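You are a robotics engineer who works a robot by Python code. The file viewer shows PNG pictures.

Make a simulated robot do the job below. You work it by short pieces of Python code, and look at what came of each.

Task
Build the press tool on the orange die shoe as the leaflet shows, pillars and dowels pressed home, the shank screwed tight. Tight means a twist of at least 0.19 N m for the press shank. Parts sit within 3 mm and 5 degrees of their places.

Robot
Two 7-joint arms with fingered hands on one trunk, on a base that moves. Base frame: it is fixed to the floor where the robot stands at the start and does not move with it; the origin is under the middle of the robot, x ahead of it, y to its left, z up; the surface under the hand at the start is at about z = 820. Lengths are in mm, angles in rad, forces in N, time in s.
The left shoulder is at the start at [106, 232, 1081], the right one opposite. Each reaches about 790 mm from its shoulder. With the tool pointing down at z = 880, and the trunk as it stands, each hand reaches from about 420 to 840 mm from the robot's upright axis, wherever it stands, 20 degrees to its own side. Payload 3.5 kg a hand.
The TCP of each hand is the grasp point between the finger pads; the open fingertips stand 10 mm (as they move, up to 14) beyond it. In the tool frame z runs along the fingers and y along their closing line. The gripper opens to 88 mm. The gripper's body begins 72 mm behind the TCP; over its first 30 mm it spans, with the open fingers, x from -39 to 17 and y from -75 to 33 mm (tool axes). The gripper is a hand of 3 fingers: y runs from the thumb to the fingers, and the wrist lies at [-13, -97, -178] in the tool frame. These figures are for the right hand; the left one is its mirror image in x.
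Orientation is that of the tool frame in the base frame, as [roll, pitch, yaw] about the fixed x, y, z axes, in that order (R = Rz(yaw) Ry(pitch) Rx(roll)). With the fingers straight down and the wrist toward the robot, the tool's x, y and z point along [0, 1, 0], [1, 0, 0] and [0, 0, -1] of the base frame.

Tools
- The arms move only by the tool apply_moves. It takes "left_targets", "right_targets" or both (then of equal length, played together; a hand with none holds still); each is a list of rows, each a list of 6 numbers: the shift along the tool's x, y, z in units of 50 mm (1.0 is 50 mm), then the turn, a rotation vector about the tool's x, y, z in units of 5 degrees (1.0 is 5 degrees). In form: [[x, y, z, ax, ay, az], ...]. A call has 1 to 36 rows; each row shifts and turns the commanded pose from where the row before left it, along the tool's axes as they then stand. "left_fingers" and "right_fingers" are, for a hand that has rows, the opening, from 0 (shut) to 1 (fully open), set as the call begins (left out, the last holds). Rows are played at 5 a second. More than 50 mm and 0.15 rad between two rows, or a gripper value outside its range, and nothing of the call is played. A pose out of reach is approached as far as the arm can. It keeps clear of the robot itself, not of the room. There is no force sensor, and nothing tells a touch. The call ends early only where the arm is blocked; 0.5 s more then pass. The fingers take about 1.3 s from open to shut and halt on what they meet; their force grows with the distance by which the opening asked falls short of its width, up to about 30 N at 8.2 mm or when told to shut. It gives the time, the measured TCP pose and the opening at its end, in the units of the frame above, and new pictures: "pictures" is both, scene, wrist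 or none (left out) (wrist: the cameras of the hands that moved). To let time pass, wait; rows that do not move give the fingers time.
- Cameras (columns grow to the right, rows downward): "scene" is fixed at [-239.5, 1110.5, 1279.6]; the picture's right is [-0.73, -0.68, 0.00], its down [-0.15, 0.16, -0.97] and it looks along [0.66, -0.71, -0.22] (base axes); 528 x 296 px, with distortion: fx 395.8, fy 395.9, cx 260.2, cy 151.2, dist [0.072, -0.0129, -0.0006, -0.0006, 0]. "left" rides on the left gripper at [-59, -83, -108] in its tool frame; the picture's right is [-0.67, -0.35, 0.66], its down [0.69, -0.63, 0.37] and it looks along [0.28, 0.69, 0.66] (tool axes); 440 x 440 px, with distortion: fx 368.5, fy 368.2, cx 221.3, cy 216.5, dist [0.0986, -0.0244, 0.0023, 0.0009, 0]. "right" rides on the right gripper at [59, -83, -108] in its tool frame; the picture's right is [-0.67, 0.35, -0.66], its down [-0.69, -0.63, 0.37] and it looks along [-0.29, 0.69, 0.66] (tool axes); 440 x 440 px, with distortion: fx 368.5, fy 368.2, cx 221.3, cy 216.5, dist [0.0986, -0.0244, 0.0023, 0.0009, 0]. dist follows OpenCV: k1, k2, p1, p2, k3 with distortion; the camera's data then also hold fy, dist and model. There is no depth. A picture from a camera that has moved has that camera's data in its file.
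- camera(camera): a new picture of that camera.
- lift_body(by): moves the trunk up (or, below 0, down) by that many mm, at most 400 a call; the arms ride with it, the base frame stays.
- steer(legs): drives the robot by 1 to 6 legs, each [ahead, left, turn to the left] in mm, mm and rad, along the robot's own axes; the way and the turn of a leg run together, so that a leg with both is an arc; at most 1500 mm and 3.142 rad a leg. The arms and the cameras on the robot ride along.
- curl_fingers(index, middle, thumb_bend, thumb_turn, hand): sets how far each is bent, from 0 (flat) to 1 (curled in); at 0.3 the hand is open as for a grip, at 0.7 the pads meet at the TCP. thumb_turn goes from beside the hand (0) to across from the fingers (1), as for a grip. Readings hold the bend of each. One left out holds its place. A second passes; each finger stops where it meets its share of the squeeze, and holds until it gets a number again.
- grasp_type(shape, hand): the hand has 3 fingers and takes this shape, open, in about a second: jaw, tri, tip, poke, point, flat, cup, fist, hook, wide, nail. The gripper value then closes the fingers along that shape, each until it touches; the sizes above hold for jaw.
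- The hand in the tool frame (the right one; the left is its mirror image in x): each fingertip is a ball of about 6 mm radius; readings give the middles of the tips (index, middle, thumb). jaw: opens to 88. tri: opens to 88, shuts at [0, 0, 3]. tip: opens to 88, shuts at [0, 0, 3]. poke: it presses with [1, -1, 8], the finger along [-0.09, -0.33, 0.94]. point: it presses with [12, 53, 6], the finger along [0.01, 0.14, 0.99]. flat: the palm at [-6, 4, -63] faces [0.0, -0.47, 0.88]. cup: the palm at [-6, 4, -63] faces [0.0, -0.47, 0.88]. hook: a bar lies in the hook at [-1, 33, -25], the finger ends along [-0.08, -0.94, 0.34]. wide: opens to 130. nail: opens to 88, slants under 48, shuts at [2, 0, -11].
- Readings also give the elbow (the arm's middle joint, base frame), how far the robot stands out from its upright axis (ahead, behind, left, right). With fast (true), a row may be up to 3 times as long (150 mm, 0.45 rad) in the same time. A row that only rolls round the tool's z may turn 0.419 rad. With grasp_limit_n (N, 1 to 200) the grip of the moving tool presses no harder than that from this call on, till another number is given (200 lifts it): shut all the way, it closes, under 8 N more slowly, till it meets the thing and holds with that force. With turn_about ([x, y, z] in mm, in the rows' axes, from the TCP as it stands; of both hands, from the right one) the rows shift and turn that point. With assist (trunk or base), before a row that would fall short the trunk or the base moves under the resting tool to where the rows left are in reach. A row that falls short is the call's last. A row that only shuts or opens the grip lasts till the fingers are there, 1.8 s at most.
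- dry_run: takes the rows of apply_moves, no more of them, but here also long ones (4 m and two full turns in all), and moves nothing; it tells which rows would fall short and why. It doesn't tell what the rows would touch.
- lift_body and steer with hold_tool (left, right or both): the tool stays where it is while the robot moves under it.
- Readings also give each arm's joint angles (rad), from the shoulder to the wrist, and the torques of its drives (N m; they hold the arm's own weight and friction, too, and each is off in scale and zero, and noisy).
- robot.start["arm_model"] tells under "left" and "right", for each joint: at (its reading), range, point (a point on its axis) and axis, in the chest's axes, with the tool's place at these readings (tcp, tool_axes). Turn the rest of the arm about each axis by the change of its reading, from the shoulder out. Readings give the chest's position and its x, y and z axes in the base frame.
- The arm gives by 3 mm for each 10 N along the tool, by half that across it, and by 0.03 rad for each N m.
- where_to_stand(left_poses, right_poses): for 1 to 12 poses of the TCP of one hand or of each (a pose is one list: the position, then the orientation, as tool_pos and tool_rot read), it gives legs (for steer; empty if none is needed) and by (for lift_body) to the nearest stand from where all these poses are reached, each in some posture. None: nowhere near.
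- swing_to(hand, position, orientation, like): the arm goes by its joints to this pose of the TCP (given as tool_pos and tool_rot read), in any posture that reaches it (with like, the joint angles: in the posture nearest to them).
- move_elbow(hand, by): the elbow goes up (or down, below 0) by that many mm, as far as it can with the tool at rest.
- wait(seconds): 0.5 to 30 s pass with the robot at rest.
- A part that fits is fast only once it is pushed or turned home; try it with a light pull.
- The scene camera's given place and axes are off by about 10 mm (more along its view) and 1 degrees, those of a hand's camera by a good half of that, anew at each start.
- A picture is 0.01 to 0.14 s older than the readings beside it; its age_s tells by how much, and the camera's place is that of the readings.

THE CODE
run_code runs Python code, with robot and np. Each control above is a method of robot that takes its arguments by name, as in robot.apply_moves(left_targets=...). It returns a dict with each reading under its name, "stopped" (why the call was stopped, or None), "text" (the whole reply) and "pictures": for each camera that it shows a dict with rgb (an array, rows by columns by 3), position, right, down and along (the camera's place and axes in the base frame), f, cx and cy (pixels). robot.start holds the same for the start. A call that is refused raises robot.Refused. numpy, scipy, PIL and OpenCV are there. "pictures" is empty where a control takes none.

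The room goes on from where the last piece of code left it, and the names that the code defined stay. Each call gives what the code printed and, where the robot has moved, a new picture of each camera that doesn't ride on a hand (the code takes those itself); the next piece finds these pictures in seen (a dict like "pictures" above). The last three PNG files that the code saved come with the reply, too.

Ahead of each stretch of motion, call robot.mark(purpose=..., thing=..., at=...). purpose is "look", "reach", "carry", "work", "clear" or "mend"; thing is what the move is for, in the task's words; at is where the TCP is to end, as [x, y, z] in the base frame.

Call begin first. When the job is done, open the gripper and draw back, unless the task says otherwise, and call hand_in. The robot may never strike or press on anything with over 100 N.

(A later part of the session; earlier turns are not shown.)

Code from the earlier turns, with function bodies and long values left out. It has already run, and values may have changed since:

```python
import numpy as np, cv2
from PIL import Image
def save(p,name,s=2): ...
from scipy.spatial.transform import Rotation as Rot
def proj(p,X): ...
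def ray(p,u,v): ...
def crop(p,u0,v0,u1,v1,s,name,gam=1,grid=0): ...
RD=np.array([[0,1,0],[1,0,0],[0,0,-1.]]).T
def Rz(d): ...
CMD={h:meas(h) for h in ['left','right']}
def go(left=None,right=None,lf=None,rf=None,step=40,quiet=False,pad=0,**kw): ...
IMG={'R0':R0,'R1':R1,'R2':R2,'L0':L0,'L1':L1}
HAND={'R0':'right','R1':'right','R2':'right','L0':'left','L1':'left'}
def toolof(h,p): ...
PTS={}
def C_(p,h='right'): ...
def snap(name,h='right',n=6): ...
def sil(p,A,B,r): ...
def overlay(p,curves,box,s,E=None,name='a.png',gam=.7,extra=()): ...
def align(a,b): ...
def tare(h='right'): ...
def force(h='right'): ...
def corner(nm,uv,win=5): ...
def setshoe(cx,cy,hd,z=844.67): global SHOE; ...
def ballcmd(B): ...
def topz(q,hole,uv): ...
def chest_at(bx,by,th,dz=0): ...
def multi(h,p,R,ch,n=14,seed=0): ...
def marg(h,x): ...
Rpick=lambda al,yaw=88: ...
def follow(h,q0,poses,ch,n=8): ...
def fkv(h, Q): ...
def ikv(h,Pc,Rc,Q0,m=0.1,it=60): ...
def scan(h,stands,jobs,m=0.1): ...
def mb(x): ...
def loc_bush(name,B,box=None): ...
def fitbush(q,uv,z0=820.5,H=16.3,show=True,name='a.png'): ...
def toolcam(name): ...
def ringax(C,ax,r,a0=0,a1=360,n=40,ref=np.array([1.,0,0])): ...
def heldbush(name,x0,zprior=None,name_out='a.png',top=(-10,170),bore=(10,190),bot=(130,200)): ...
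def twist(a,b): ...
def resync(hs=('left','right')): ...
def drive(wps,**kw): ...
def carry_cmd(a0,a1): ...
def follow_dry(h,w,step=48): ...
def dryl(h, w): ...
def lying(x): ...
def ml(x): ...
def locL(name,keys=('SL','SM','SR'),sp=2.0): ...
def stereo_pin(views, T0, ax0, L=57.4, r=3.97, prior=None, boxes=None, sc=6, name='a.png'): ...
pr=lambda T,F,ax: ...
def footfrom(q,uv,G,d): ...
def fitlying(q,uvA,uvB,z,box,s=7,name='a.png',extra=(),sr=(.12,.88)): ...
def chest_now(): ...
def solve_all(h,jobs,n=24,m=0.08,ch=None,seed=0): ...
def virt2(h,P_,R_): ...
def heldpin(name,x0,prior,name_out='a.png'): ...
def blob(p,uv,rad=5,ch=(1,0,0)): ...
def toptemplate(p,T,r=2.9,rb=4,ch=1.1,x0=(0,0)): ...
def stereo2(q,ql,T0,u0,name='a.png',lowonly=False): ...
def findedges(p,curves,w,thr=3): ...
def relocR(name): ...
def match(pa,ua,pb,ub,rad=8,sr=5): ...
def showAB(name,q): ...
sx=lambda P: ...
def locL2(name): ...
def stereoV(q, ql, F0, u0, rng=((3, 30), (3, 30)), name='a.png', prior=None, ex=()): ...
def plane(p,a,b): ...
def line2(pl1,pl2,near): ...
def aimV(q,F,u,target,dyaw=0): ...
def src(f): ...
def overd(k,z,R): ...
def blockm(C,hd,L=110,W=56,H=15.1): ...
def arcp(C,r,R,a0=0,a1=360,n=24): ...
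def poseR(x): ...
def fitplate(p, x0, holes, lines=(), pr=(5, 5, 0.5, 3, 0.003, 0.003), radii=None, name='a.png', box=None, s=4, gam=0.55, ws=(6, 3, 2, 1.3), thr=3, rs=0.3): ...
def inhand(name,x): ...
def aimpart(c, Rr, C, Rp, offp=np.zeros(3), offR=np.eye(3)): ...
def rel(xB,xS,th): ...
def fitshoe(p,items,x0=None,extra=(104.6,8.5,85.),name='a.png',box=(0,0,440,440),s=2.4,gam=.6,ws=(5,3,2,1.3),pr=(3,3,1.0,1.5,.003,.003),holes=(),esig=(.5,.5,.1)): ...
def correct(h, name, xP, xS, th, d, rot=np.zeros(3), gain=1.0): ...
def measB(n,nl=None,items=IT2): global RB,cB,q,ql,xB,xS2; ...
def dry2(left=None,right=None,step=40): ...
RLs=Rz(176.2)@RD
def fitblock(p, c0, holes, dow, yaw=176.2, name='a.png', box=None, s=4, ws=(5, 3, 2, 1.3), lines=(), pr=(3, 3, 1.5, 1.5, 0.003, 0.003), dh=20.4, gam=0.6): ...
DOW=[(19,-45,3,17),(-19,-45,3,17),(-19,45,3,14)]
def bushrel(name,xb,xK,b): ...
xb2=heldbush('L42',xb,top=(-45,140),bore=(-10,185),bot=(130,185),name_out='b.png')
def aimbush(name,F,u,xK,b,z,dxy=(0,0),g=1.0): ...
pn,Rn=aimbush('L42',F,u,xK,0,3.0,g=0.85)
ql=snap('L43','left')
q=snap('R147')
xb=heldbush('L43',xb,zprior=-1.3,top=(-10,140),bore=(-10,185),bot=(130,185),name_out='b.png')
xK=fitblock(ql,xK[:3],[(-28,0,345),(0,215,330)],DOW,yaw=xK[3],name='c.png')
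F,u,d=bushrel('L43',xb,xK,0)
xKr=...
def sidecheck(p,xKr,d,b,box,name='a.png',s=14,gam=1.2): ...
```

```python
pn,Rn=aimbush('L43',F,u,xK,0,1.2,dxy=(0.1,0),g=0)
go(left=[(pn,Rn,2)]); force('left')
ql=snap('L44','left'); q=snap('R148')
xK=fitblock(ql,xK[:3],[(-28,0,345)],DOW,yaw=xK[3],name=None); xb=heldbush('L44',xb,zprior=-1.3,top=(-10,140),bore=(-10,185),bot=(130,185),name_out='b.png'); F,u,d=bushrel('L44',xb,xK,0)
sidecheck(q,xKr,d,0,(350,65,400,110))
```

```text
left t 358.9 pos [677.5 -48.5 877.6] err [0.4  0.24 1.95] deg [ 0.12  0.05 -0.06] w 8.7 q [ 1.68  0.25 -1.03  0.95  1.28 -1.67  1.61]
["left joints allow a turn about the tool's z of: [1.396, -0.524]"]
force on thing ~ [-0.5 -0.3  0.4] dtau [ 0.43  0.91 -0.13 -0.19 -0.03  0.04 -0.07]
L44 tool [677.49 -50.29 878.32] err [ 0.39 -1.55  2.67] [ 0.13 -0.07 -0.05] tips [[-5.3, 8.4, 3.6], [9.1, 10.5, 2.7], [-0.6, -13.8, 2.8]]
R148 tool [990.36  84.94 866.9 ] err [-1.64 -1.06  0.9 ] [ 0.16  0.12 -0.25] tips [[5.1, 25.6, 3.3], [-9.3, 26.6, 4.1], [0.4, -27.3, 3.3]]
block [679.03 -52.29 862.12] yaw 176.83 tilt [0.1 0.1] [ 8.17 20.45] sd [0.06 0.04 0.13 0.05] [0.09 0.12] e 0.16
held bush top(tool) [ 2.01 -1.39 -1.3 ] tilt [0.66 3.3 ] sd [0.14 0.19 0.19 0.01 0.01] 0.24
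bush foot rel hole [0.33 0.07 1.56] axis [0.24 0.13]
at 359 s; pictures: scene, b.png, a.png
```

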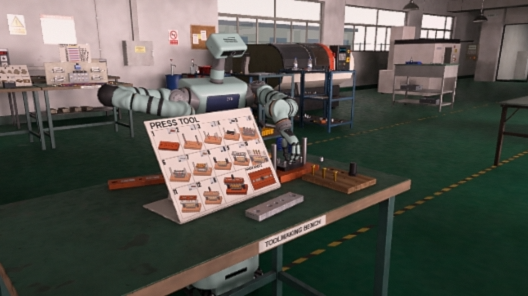

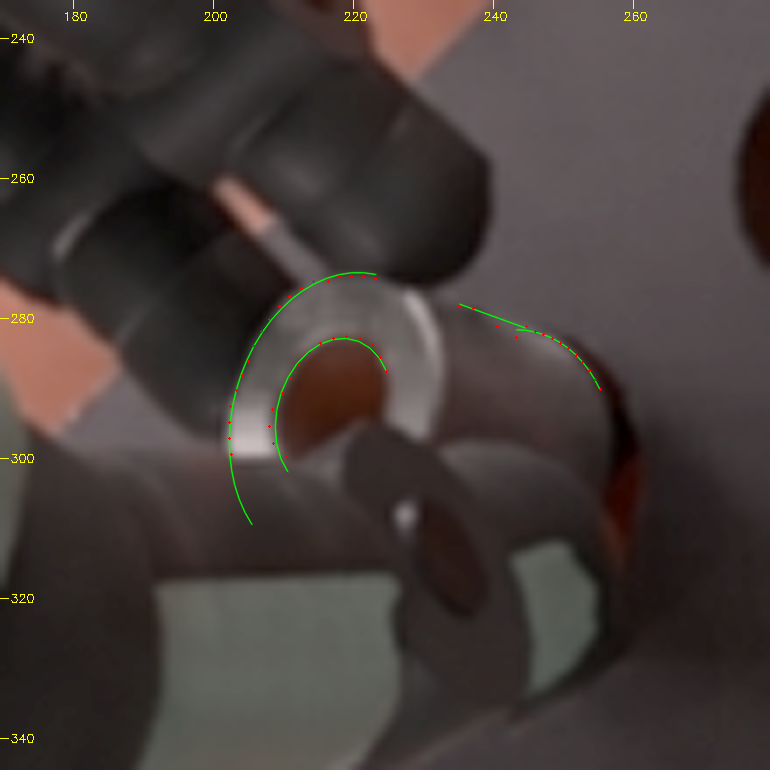

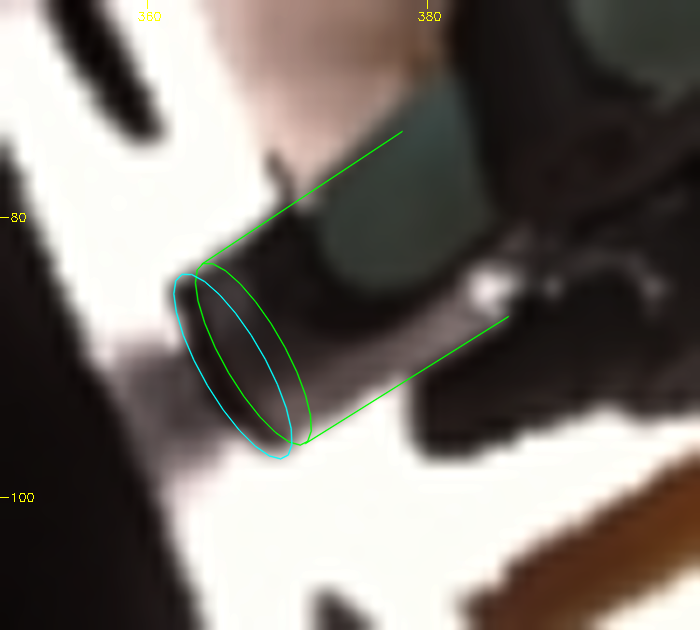

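```python
p,R=CMD['left']; tare('left')
go(left=[(p+[0.15,0,-5.8],R,1.6)]); force('left')
ql=snap('L45','left'); q=snap('R149')
xK=fitblock(ql,xK[:3],[(-28,0,345)],DOW,yaw=xK[3],name=None); xb=heldbush('L45',xb,zprior=-1.3,top=(-10,140),bore=(-10,185),bot=(130,140),name_out='b.png'); F,u,d=bushrel('L45',xb,xK,0)
sidecheck(q,xKr,d,0,(350,65,400,110))
```

```text
left t 360.2 pos [677.2 -50.4 873.7] err [-0.05 -1.66  3.85] deg [ 0.12  0.05 -0.06] w 8.7 q [ 1.67  0.25 -1.03  0.95  1.27 -1.66  1.61]
["left joints allow a turn about the tool's z of: [1.396, -0.524]"]
force on thing ~ [-0.6  0.1 -1.8] dtau [-1.64 -0.05  0.03 -0.08 -0.01 -0.03  0.01]
L45 tool [675.18 -50.7  872.7 ] err [-2.06 -1.96  2.85] [-0.06  0.08 -0.16] tips [[-5.3, 8.4, 3.6], [9.1, 10.5, 2.7], [-0.6, -13.8, 2.8]]
R149 tool [990.55  84.95 866.91] err [-1.45 -1.05  0.91] [ 0.17  0.12 -0.25] tips [[5.1, 25.6, 3.3], [-9.3, 26.6, 4.1], [0.4, -27.3, 3.3]]
block [677.25 -51.89 861.45] yaw 176.69 tilt [-0.02  0.12] [ 8.15 20.44] sd [0.06 0.04 0.13 0.05] [0.08 0.11] e 0.17
held bush top(tool) [ 2.76 -0.12 -1.26] tilt [-2.   -0.62] sd [0.19 0.22 0.2  0.02 0.02] 0.35
bush foot rel hole [ 1.01  0.96 -3.46] axis [4.05 2.67]
at 360 s; pictures: scene, b.png, a.png
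```

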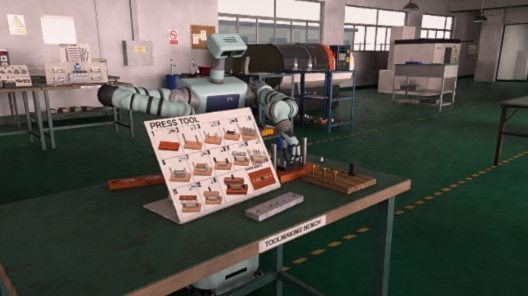

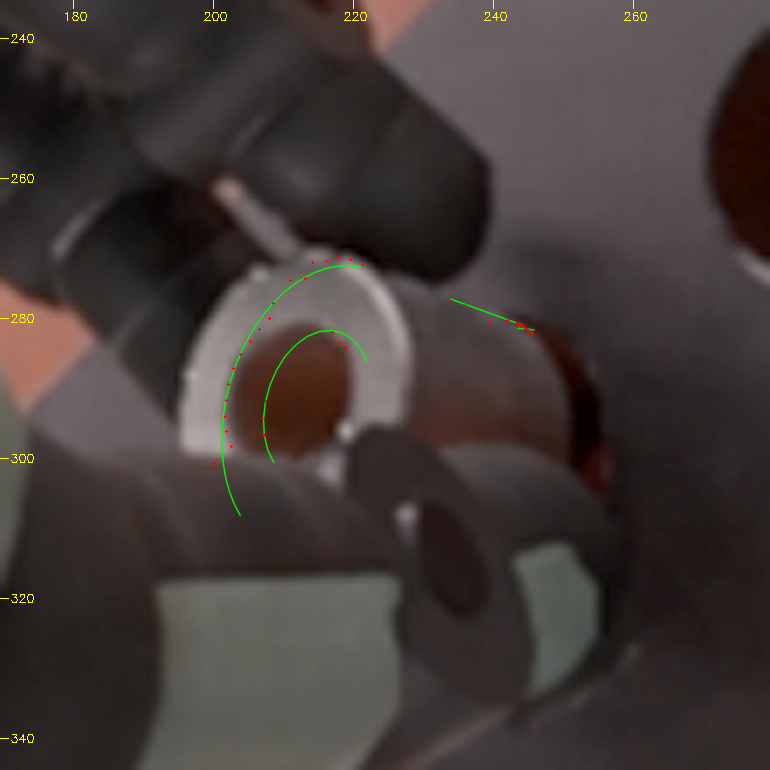

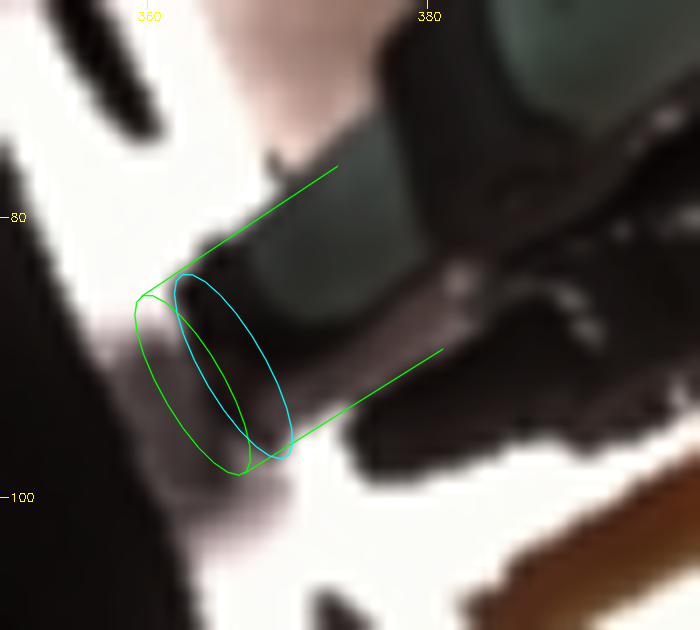

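```python
for zp in (-4,-5,-6):
    x0=np.r_[1.8,-1.5,zp,0.01,0.06]
    x0[:2]=(lambda pc:(lambda r:(pc['position']+r*(zp-pc['position'][2])/r[2])[:2])(ray(pc,211,291.5)))(toolcam('L45'))
    xb2=heldbush('L45',x0,zprior=zp,top=(5,190),bore=(-10,200),bot=(130,190),name_out='b.png'); F,u,d=bushrel('L45',xb2,xK,0)
xb2=heldbush('L45',xb2,top=(5,190),bore=(-10,200),bot=(130,190),name_out='b.png'); F,u,d=bushrel('L45',xb2,xK,0)
Rs=poseR(xK)
overlay(ql,[arcp(F,8,Rs)],(190,250,280,340),9,name='a.png',extra=[arcp(xK[:3],8.15,Rs)],gam=.5);
```

```text
held bush top(tool) [ 2.38 -0.39 -4.14] tilt [1.78 4.15] sd [0.12 0.19 0.19 0.01 0.01] 0.2
bush foot rel hole [ 2.24  1.66 -0.62] axis [-0.74 -1.05]
held bush top(tool) [ 1.85 -1.23 -5.07] tilt [1.89 4.12] sd [0.12 0.19 0.19 0.01 0.01] 0.22
bush foot rel hole [1.45 1.18 0.36] axis [-0.72 -1.16]
held bush top(tool) [ 1.33 -2.04 -5.99] tilt [1.99 3.91] sd [0.12 0.19 0.19 0.01 0.01] 0.23
bush foot rel hole [0.63 0.71 1.34] axis [-0.51 -1.26]
held bush top(tool) [ 1.36 -2.   -5.95] tilt [1.99 3.92] sd [0.29 0.45 0.5  0.01 0.01] 0.23
bush foot rel hole [0.67 0.73 1.29] axis [-0.52 -1.26]
at 360 s; pictures: b.png, a.png
```

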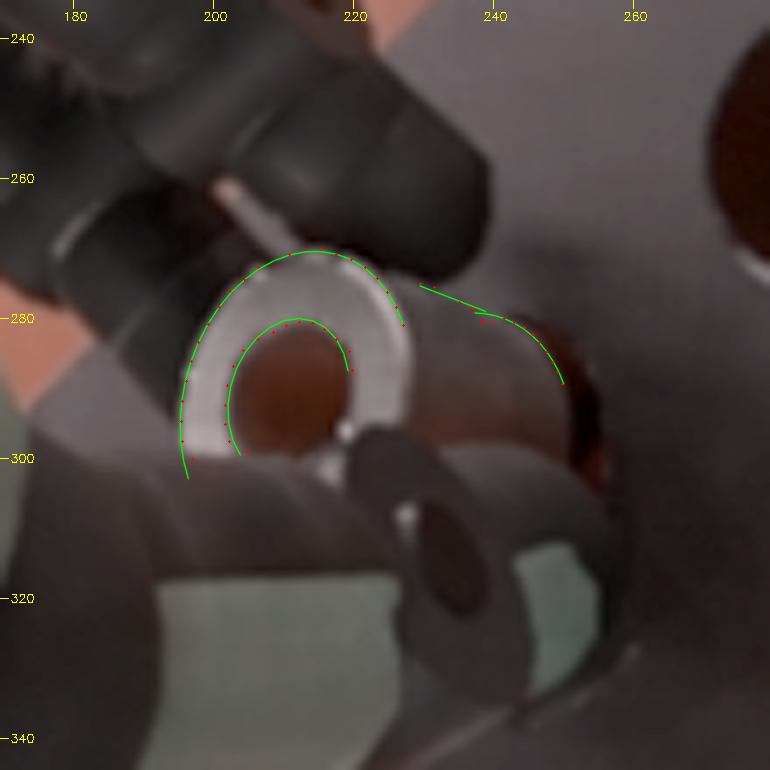

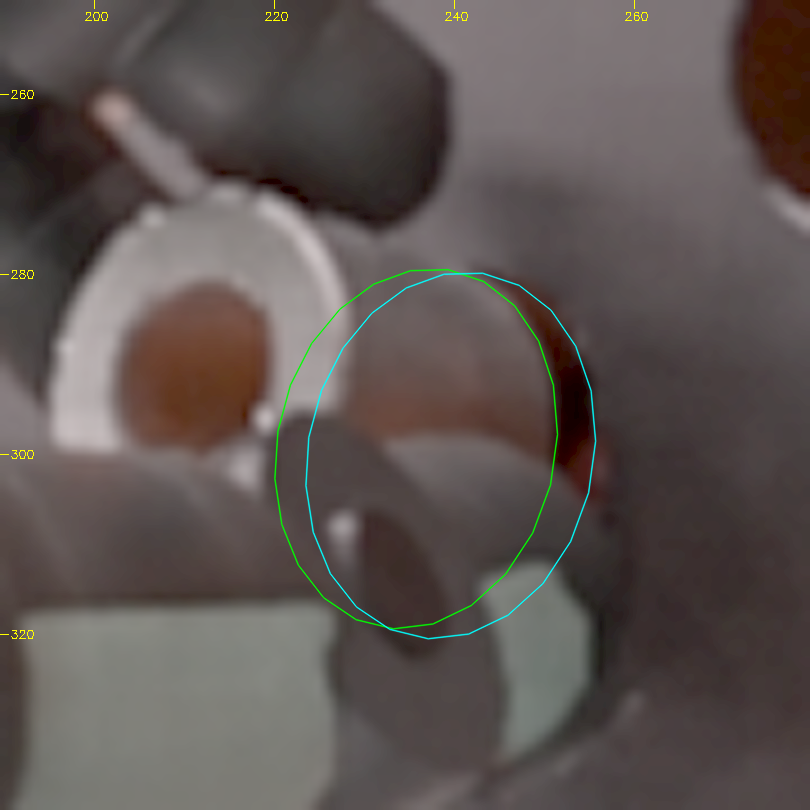

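```python
p,R=CMD['left']
go(left=[(p+Rs@[-1.4,-1.1,0.3],R,1.0)]); force('left')
ql=snap('L46','left'); q=snap('R150')
xK=fitblock(ql,xK[:3],[(-28,0,345)],DOW,yaw=xK[3],name=None)
xb=heldbush('L46',np.r_[1.85,-1.23,-5.07,.03,.07],zprior=-5.07,top=(5,190),bore=(-10,200),bot=(130,190),name_out='b.png'); F,u,d=bushrel('L46',xb,xK,0)
overlay(ql,[arcp(F,8,Rs)],(190,250,280,340),9,name='a.png',extra=[arcp(xK[:3],8.15,Rs)],gam=.5);
```

```text
left t 360.9 pos [679.5 -48.7 872.6] err [ 0.79 -0.97  2.45] deg [ 0.12  0.17 -0.06] w 8.6 q [ 1.67  0.24 -1.03  0.96  1.27 -1.67  1.62]
["left joints allow a turn about the tool's z of: [1.396, -0.524]"]
force on thing ~ [ 0.3  0.1 -1.2] dtau [-1.03 -0.73 -0.25  0.27 -0.01 -0.13  0.11]
L46 tool [677.84 -48.63 873.04] err [-0.87 -0.91  2.89] [ 0.07  0.04 -0.18] tips [[-5.3, 8.4, 3.6], [9.1, 10.5, 2.7], [-0.6, -13.8, 2.8]]
R150 tool [990.36  84.94 866.9 ] err [-1.64 -1.06  0.9 ] [ 0.16  0.12 -0.25] tips [[5.1, 25.6, 3.3], [-9.3, 26.6, 4.1], [0.4, -27.3, 3.3]]
block [678.23 -51.   861.93] yaw 176.66 tilt [0.07 0.18] [ 8.15 20.49] sd [0.07 0.04 0.13 0.05] [0.08 0.12] e 0.19
held bush top(tool) [ 1.8  -1.76 -5.12] tilt [2.4  7.05] sd [0.12 0.18 0.19 0.01 0.01] 0.21
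bush foot rel hole [ 0.12 -0.03  0.33] axis [-3.53 -1.58]
at 361 s; pictures: scene, b.png, a.png
```

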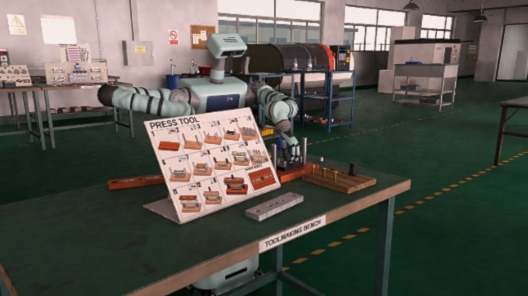

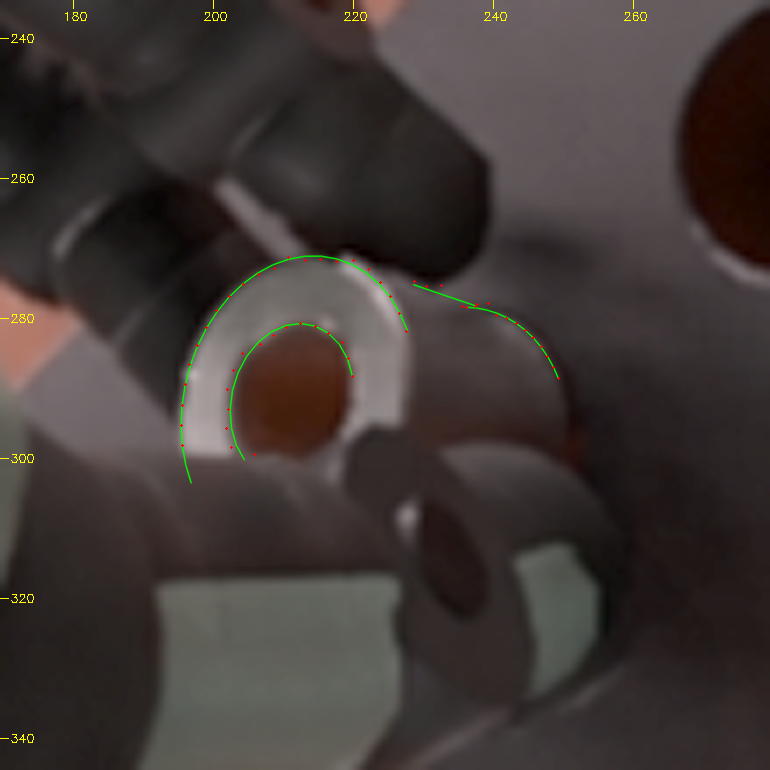

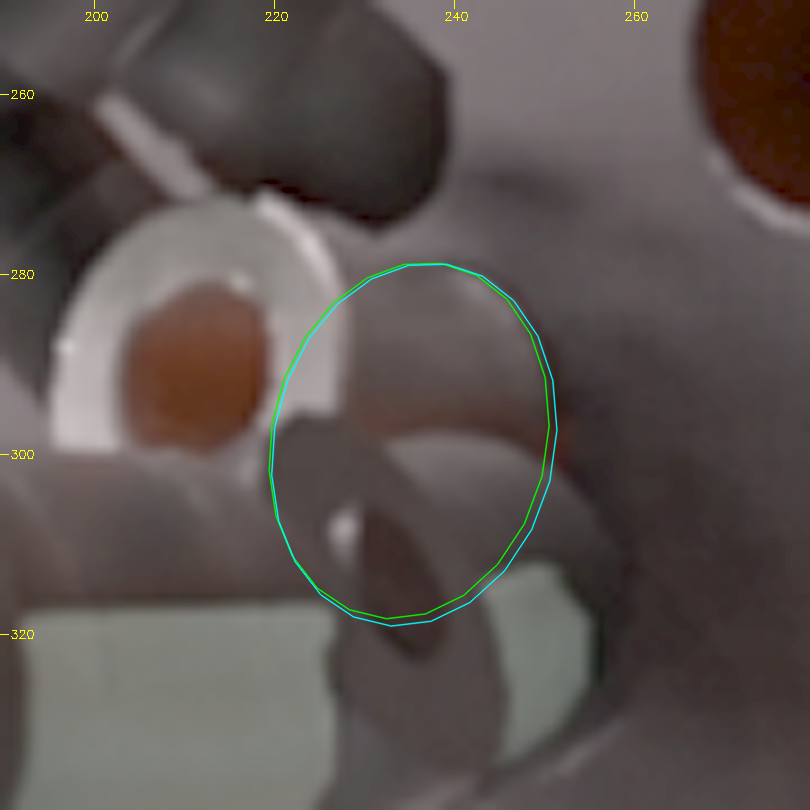

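```python
p,R=CMD['left']
go(left=[(p+Rs@[0.2,0.1,-1.5],R,0.8)]); force('left')
ql=snap('L47','left'); a=crop(ql,180,240,290,350,6,None,gam=.55)
p,R=CMD['left']
go(left=[(p,R),(p,R)],lf=0.27)
ql=snap('L48','left'); b=crop(ql,180,240,290,350,6,None,gam=.55)
Image.fromarray(np.hstack([a,b])).save('a.png')
```

```text
left t 361.6 pos [677.7 -47.2 873. ] err [-0.8   0.61  4.35] deg [ 0.12  0.17 -0.06] w 8.6 q [ 1.67  0.24 -1.03  0.95  1.27 -1.66  1.61]
["left joints allow a turn about the tool's z of: [1.396, -0.524]"]
force on thing ~ [-0.1  0.2 -2.1] dtau [-1.49 -0.37 -0.21 -0.13  0.12 -0.04  0.07]
L47 tool [676.75 -48.85 872.3 ] err [-1.75 -1.03  3.65] [ 0.16  0.07 -0.11] tips [[-5.3, 8.4, 3.6], [9.1, 10.5, 2.7], [-0.6, -13.8, 2.8]]
left t 363.3 pos [677.6 -47.2 873.4] err [-0.9   0.61  4.75] deg [ 0.12  0.17 -0.06] w 26.2 q [ 1.67  0.24 -1.03  0.95  1.27 -1.66  1.61]
["left joints allow a turn about the tool's z of: [1.396, -0.524]"]
L48 tool [676.64 -48.8  872.65] err [-1.86 -0.99  4.  ] [ 0.18  0.12 -0.11] tips [[-5.1, 20.8, 3.4], [9.0, 18.0, 2.8], [0.2, -18.8, 2.2]]
at 363 s; pictures: scene, a.png
```

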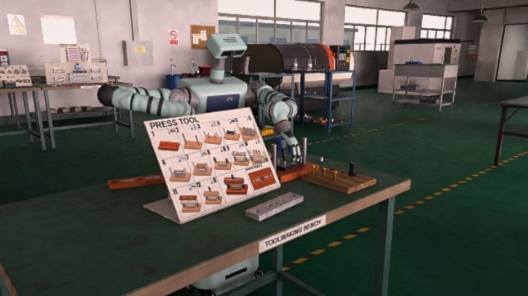

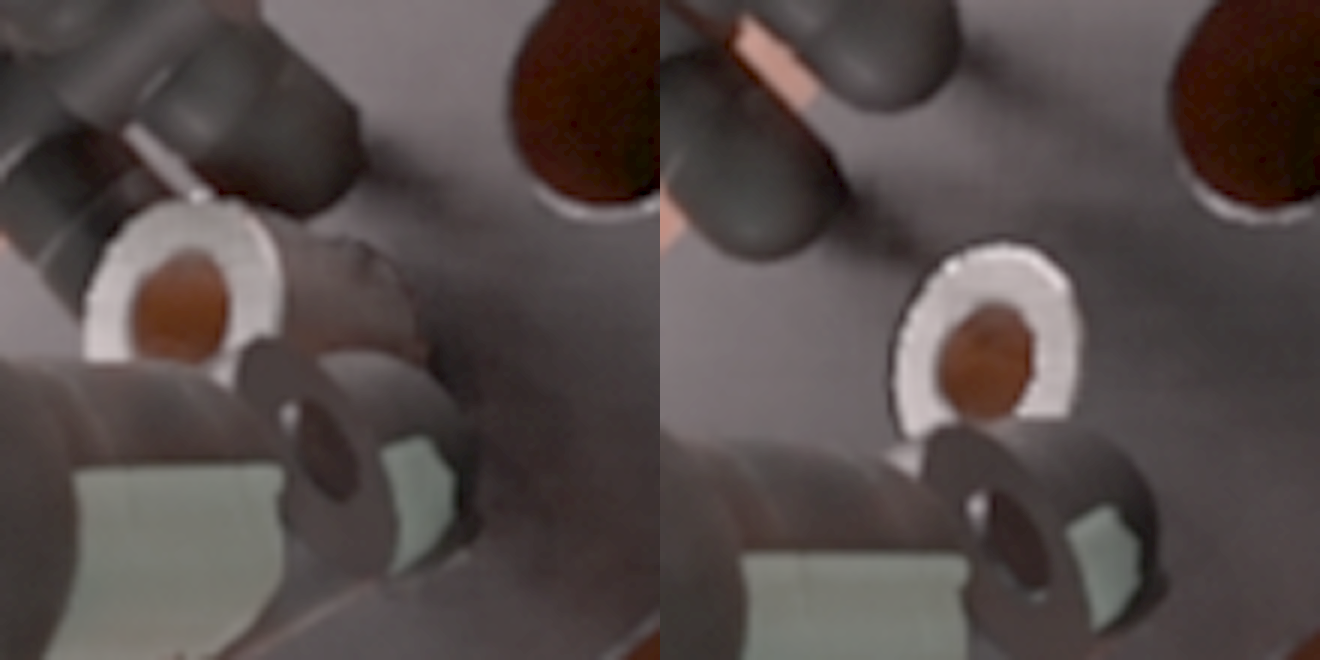

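```python
q=C_(IMG['R150'])
Bf=fitbush(q,(167.5,287.5)); Bf2=loc_bush('R150',Bf)
P_,R_t=toolof('right',IMG['R150']); print(R_t.T@(Bf-P_))
p,R=CMD['right']; pl,Rl=CMD['left']
RbR=Rz(165)@RD
wl=[(pl+[0,0,25],Rl,14),((715,-58,918),RLs),((750,-135,950),Rz(172)@RD),((725,-240,920),RbR),((696,-290,880),RbR),((695,-293,866),RbR,15)]
pg=p+(Bf+[0,0,-1.0]-R_t@[-0.8,0.8,0]-P_)
wr=[(np.r_[pg[:2],850],R,8),(pg,R,6)]
print(pg,dry2(wl,wr))
```

```text
bush [991.8   83.12  16.36   7.97] [0.08 0.04 0.18 0.05] 0.11
bore [167.61 286.61] [991.94  83.09 836.86] 4.351638703511525 0.10565626205701806 in tool [ 2.53 -0.2  30.04]
[ 2.43 -0.1  30.04]
[994.56  84.   834.95] (13, 'every row is in reach\nleft fingertips at the last pose, as now bent (base frame): [[677.0, -284.0, 865.0], [675.0, -298.0, 865.0], [713.0, -299.0, 866.0]]\nright fingertips at the last pose, as now bent (base frame): [[975.0, 65.0, 833.0], [967.0, 76.0, 832.0], [1016.0, 100.0, 833.0]]')
at 363 s; pictures: scene, a.png
```

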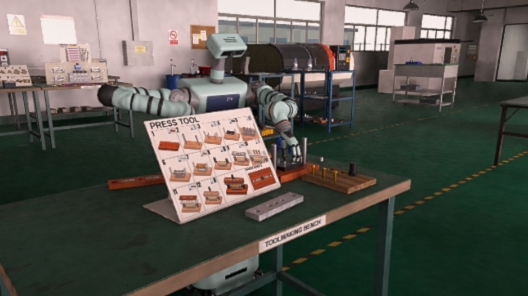

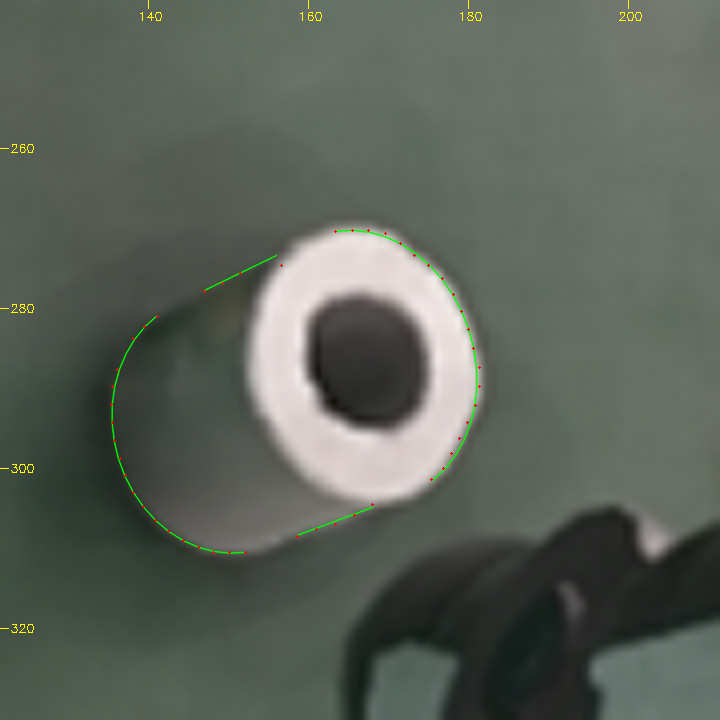

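```python
robot.mark(purpose="reach",thing="bush",at=[992,83,835])
go(left=wl,right=wr,lf=0.45)
q=snap('R151'); ql=snap('L49','left')
P_,R_t=toolof('right',IMG['R151']); Bf=fitbush(q,proj(q,Bf)[0],name='b.png'); loc_bush('R151',Bf); print('in tool',R_t.T@(Bf-P_))
save(ql,'a.png',2); print(proj(ql,PTS['bushR']))
```

```text
left t 367.0 pos [ 694.7 -296.2  867.8] err [-0.3 -3.2  1.8] deg [-0.01 -0.27 -0.02] w 40.0 q [ 1.2   0.96 -0.75  1.77  1.35 -1.62  1.31]
right t 367.0 pos [992.3  83.8 837.1] err [-2.26 -0.2   2.15] deg [ 0.16  0.07 -0.32] w 39.3 q [ 0.35  1.64 -0.3   2.51 -2.18  0.91 -3.  ]
["left joints allow a turn about the tool's z of: [2.269, -1.222]", "right joints allow a turn about the tool's z of: [0.0, 0.0]"]
R151 tool [993.35  83.3  836.8 ] err [-1.2  -0.7   1.85] [ 0.23  0.17 -0.32] tips [[5.1, 25.6, 3.3], [-9.3, 26.6, 4.1], [0.4, -27.3, 3.3]]
L49 tool [ 693.   -293.64  867.58] err [-2.   -0.64  1.58] [-0.18 -0.32 -0.13] tips [[-4.8, 26.1, 1.9], [9.2, 25.8, 2.7], [0.1, -27.4, 1.7]]
bush [993.03  83.36  16.24   7.95] [0.08 0.03 0.14 0.04] 0.11
bore [212.48 272.95] [993.09  83.4  836.74] 4.4288261748677975 0.12659390427336925 in tool [-0.24  0.15  0.06]
in tool [-0.24  0.22  0.06]
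[[267.54 305.51]]
at 367 s; pictures: scene, b.png, a.png
```

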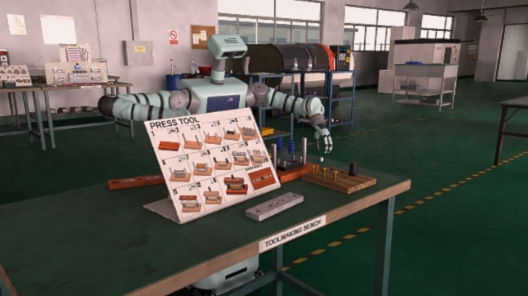

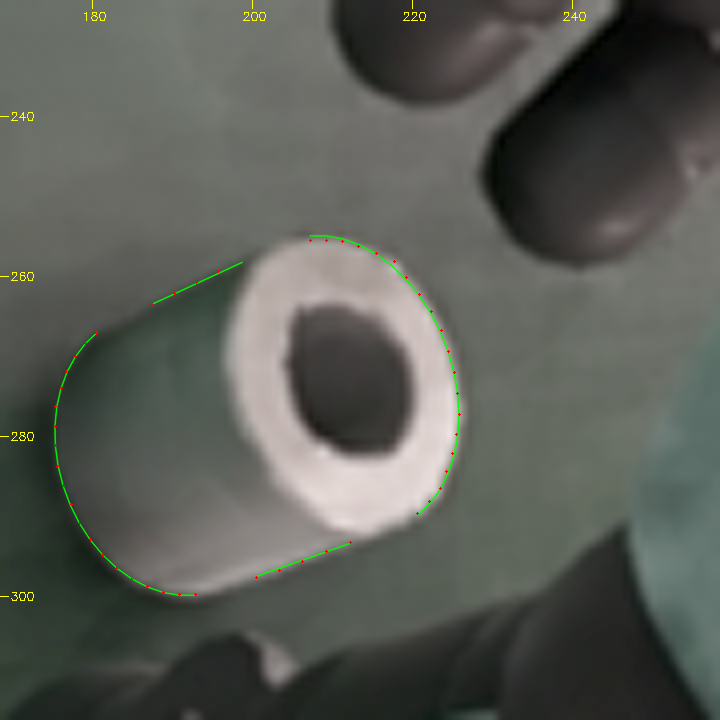

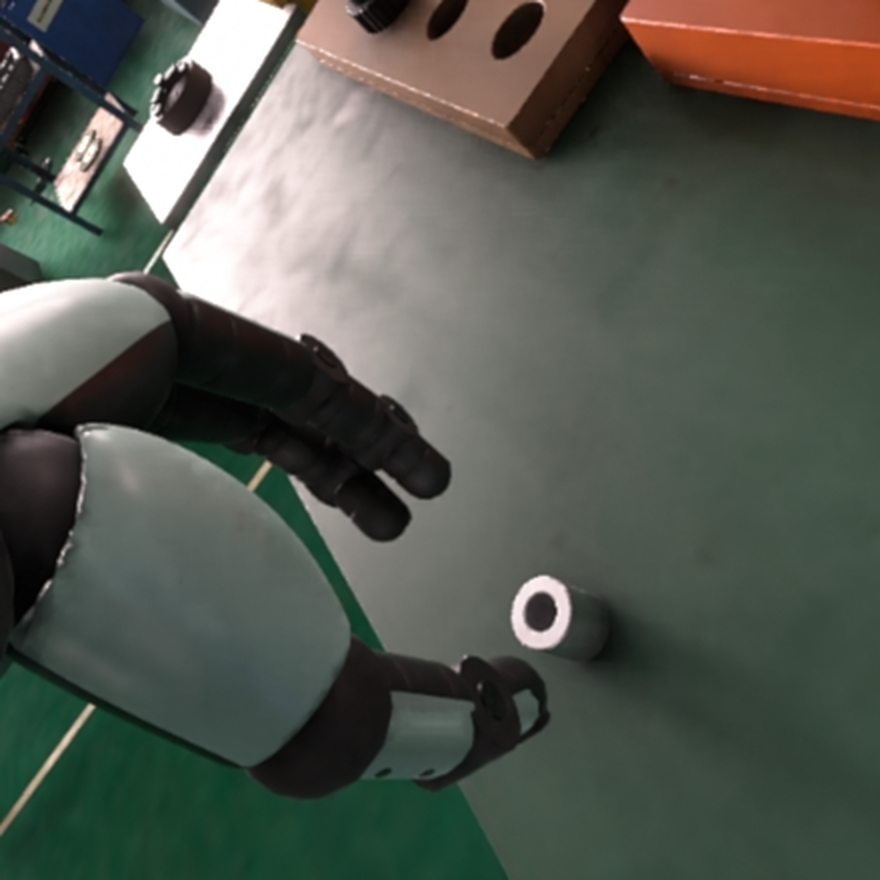

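```python
Bl=fitbush(ql,(270.3,305.3),name='b.png'); loc_bush('L49',Bl)
Pl_,Rl_t=toolof('left',IMG['L49']); print(Rl_t.T@(Bl-Pl_))
p,R=CMD['right']; pl,Rl=CMD['left']
pgl=pl+(Bl+[0,0,-1.9]-Rl_t@[0.7,0.6,0]-Pl_)
pg=p+R_t@[0.5,-0.2,0]+[0,0,-1.7]
go(left=[(np.r_[pgl[:2],849],Rl,9),(pgl,Rl,6)],right=[(pg,R,2)])
q=snap('R152'); ql=snap('L50','left')
P_,R_t=toolof('right',IMG['R152']); Bf=fitbush(q,proj(q,Bf)[0],name='a.png'); print('R in tool',R_t.T@(Bf-P_))
Pl_,Rl_t=toolof('left',IMG['L50']); Bl=fitbush(ql,proj(ql,Bl)[0],name='b.png'); print('L in tool',Rl_t.T@(Bl-Pl_))
```

```text
bush [ 694.39 -293.21   16.54    7.92] [0.08 0.04 0.19 0.05] 0.1
bore [269.62 305.4 ] [ 694.58 -293.    837.04] 4.3290223061554025 0.0643870811415348 in tool [-1.08 -1.17 30.55]
[-0.83 -1.04 30.55]
left t 368.3 pos [ 696.5 -292.5  835.2] err [-0.65 -0.45  1.64] deg [-0.01 -0.27 -0.02] w 40.0 q [ 1.14  0.94 -0.77  1.77  1.26 -1.56  1.3 ]
right t 368.3 pos [993.1  83.  834.1] err [-1.91 -0.71  0.85] deg [ 0.16  0.07 -0.32] w 39.3 q [ 0.34  1.64 -0.3   2.51 -2.19  0.91 -3.  ]
["left joints allow a turn about the tool's z of: [2.269, -1.222]", "right joints allow a turn about the tool's z of: [0.0, 0.0]"]
R152 tool [992.22  84.05 833.74] err [-2.79  0.35  0.49] [ 0.3   0.14 -0.34] tips [[5.1, 25.6, 3.3], [-9.3, 26.6, 4.1], [0.4, -27.3, 3.3]]
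L50 tool [ 694.94 -291.69  835.37] err [-2.21  0.36  1.81] [-0.14 -0.37 -0.06] tips [[-4.8, 26.1, 1.9], [9.2, 25.8, 2.7], [0.1, -27.4, 1.7]]
bush [992.09  84.09  16.07   7.91] [0.08 0.03 0.13 0.04] 0.08
R in tool [-0.12  0.08 -2.83]
bush [ 694.46 -293.43   16.5     7.85] [0.07 0.04 0.12 0.04] 0.12
L in tool [ 1.81 -0.   -1.63]
at 368 s; pictures: scene, a.png, b.png
```

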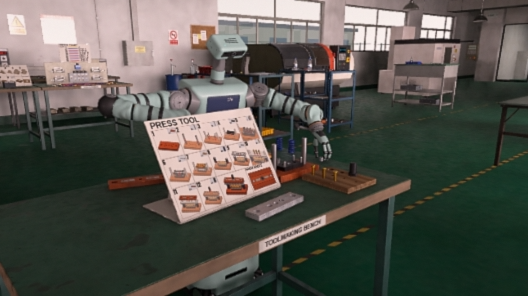

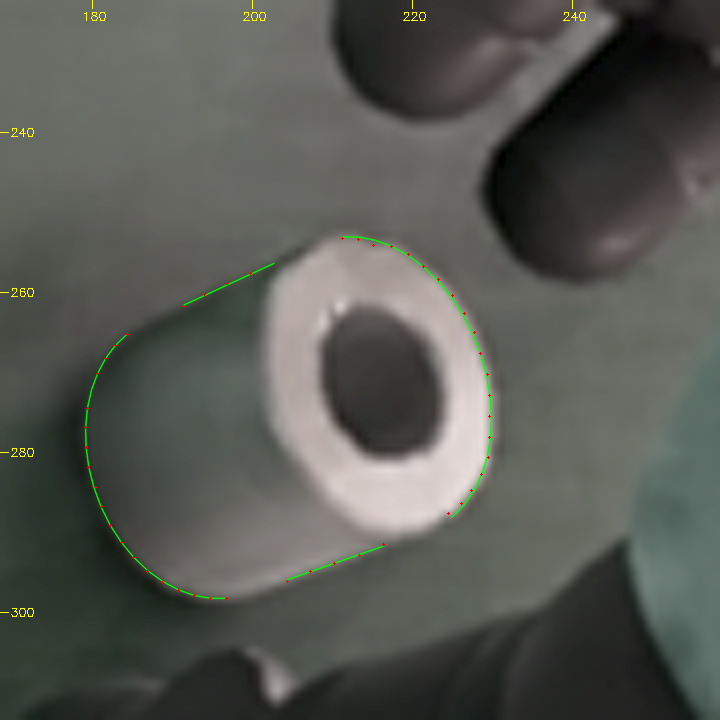

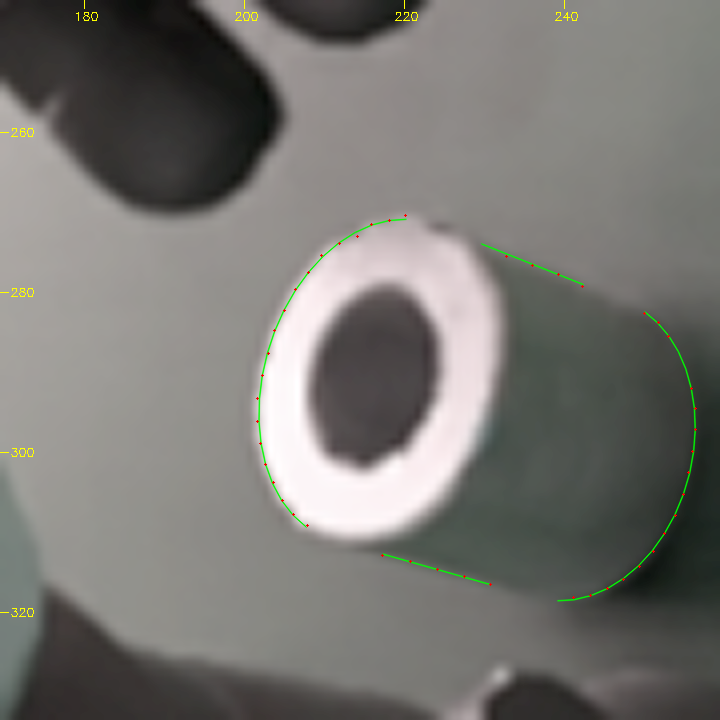

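```python
p,R=CMD['right']; pl,Rl=CMD['left']
robot.mark(purpose="carry",thing="bush",at=[677,-80,875])
go(left=[(pl,Rl)],right=[(p,R)],lf=0.115,rf=0.115,grasp_limit_n=12)
q=snap('R153'); ql=snap('L51','left')
a=crop(q,160,220,270,330,6,None,gam=.55); b=crop(ql,170,235,280,345,6,None,gam=.55)
Image.fromarray(np.hstack([a,b])).save('a.png')
```

```text
left t 370.2 pos [ 696.6 -292.7  835.3] err [-0.55 -0.65  1.74] deg [-0.01 -0.27 -0.02] w 11.7 q [ 1.14  0.94 -0.77  1.77  1.26 -1.56  1.3 ]
right t 370.2 pos [993.1  83.  834. ] err [-1.91 -0.71  0.75] deg [ 0.16  0.07 -0.32] w 12.2 q [ 0.34  1.64 -0.3   2.51 -2.19  0.91 -3.  ]
["left joints allow a turn about the tool's z of: [2.269, -1.222]", "right joints allow a turn about the tool's z of: [0.0, 0.0]"]
R153 tool [992.32  84.06 833.74] err [-2.69  0.35  0.49] [ 0.3   0.14 -0.34] tips [[5.3, 11.2, 3.4], [-9.6, 9.9, 3.1], [0.2, -11.3, 1.6]]
L51 tool [ 695.02 -291.86  835.48] err [-2.14  0.19  1.92] [-0.14 -0.36 -0.07] tips [[-5.1, 7.9, 3.2], [8.9, 9.9, 2.9], [0.0, -12.1, 2.3]]
at 370 s; pictures: scene, a.png
```

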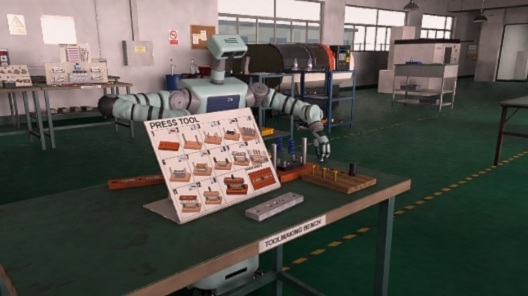

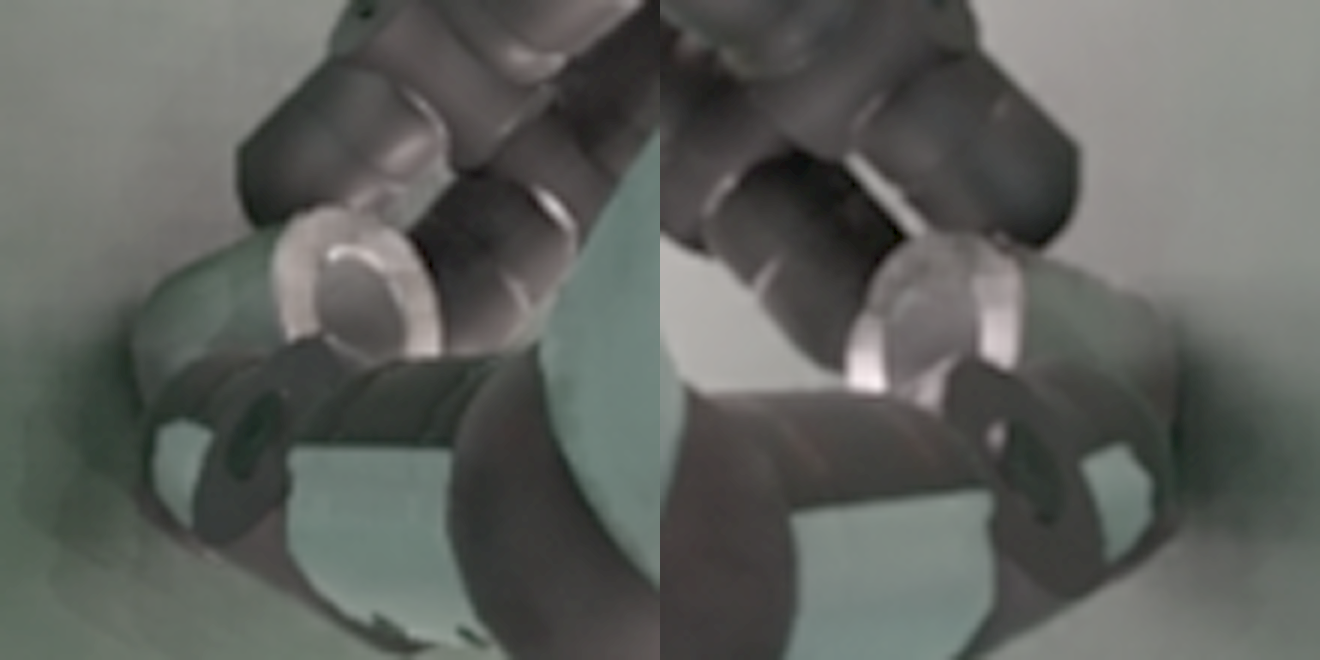

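```python
p,R=CMD['right']; pl,Rl=CMD['left']
Rs=poseR(xK); hl=np.r_[678.0,-51.8,861.5]+Rs@[0,-28,0]
RL4=Rz(184)@RD
wl=[(pl+[0,0,14],Rl,7),((705,-285,890),RbR,30),((735,-220,945),Rz(170)@RD),((755,-135,952),Rz(175)@RD),((735,-50,925),Rz(182)@RD),((hl[0]+12,hl[1]-1,908),RL4,30),(hl+[0,2.6,25],RL4,12)]
wr=[(p+[0,0,14],R,7),(p+[-4,-2,32],R,9)]
print(dry2(wl,wr))
go(left=wl,right=wr)
q=snap('R154'); ql=snap('L52','left')
a=crop(q,0,0,440,440,2,None,gam=.7); b=crop(ql,0,0,440,440,2,None,gam=.6)
Image.fromarray(np.hstack([a,b])).save('a.png')
```

```text
(18, 'every row is in reach\nleft fingertips at the last pose, as now bent (base frame): [[671.0, -18.0, 886.0], [670.0, -32.0, 886.0], [692.0, -22.0, 887.0]]\nright fingertips at the last pose, as now bent (base frame): [[984.0, 71.0, 863.0], [977.0, 83.0, 864.0], [999.0, 88.0, 865.0]]')
left t 375.1 pos [680.9 -22.8 889. ] err [ 1.27 -1.55  2.47] deg [0.28 0.11 0.06] w 11.2 q [ 1.78  0.13 -1.09  0.81  1.27 -1.72  1.78]
right t 375.1 pos [989.6  83.5 866.6] err [-1.41  1.79  1.35] deg [ 0.12  0.13 -0.32] w 10.9 q [ 0.42  1.71 -0.26  2.52 -2.05  0.91 -3.  ]
["left joints allow a turn about the tool's z of: [1.396, -0.175]", "right joints allow a turn about the tool's z of: [0.0, 0.0]"]
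R154 tool [989.05  81.7  867.61] err [-1.96 -0.01  2.36] [ 0.11  0.12 -0.28] tips [[5.3, 11.2, 3.4], [-9.6, 9.9, 3.1], [-0.2, -12.0, 1.7]]
L52 tool [679.09 -22.97 889.18] err [-0.54 -1.72  2.65] [0.13 0.01 0.03] tips [[-5.1, 7.9, 3.2], [8.9, 9.9, 2.9], [-0.6, -14.3, 1.9]]
at 375 s; pictures: scene, a.png
```

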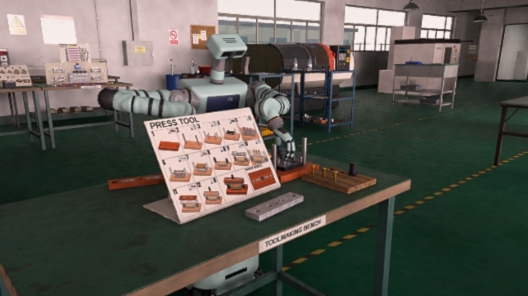

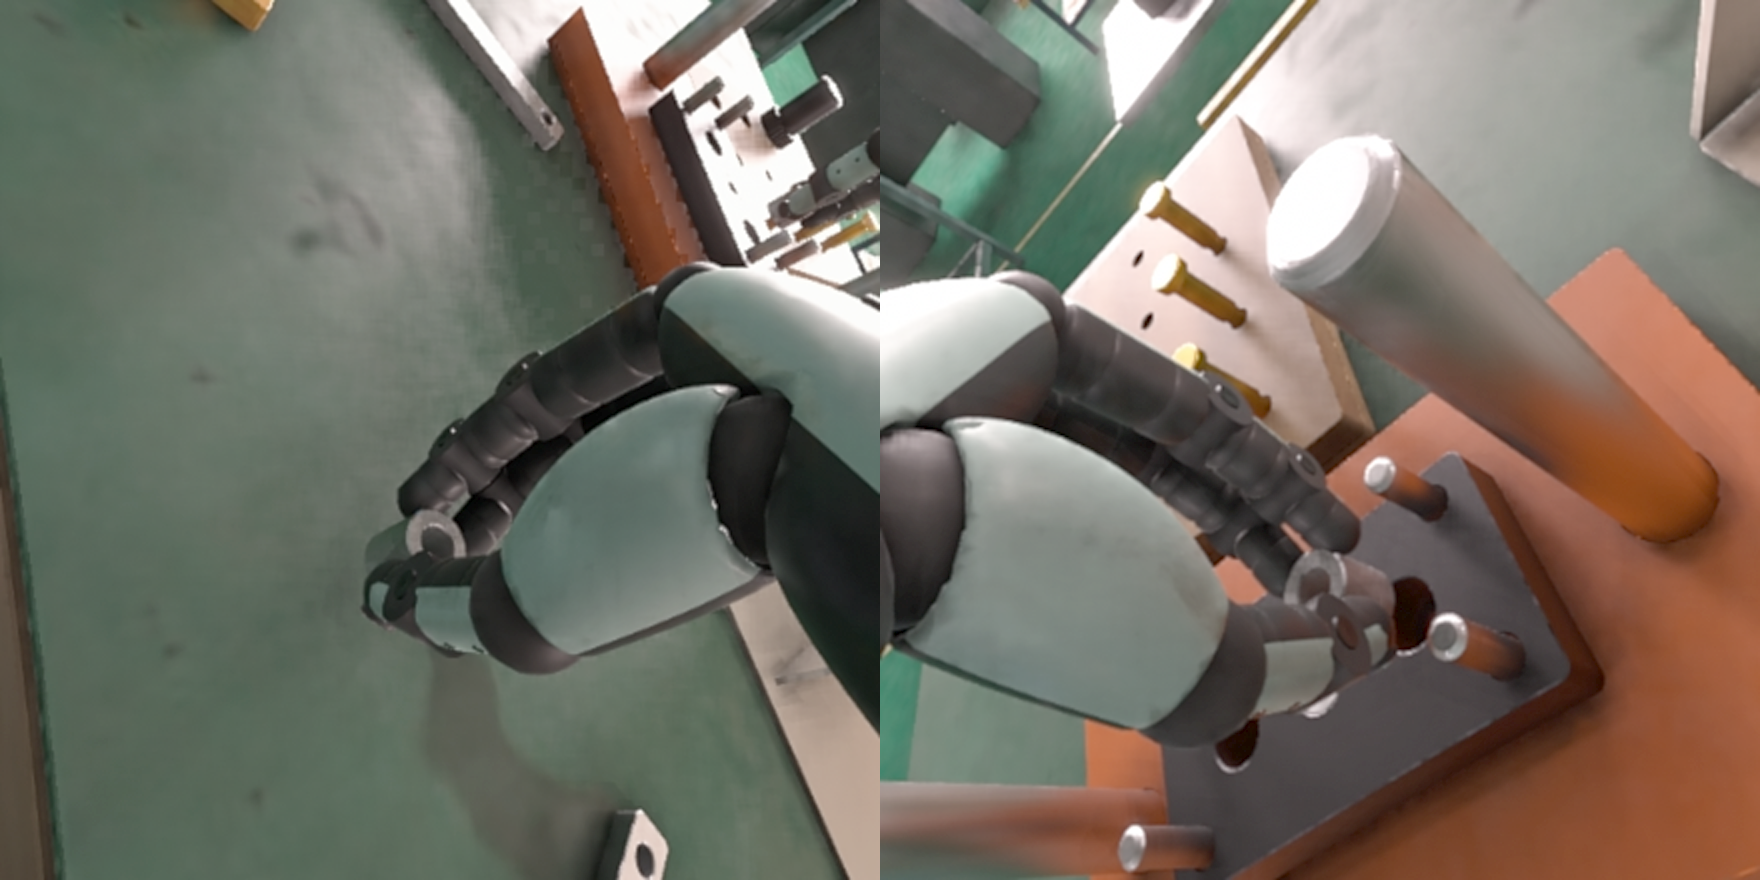

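```python
xb=heldbush('L52',np.r_[2,-1.5,-1.5,0.01,0.05],zprior=-1.4,top=(0,150),bore=(-10,185),bot=(130,185),name_out='b.png')
LNK=[]
xK=fitblock(ql,[678.2,-51.8,861.7],[(-28,215,325),(28,170,290)],DOW,yaw=176.7,name='a.png',ws=(6,4,2.5,1.5,1.2)); F,u,d=bushrel('L52',xb,xK,-28)
```

```text
held bush top(tool) [ 2.23 -1.52 -1.39] tilt [1.01 2.89] sd [0.13 0.19 0.19 0.01 0.01] 0.24
block [677.77 -52.37 860.54] yaw 176.64 tilt [0.1  0.16] [ 8.23 20.71] sd [0.08 0.09 0.15 0.05] [0.08 0.12] e 0.23
bush foot rel hole [-0.58  0.92 14.01] axis [-2.59 -1.33]
at 375 s; pictures: b.png, a.png
```

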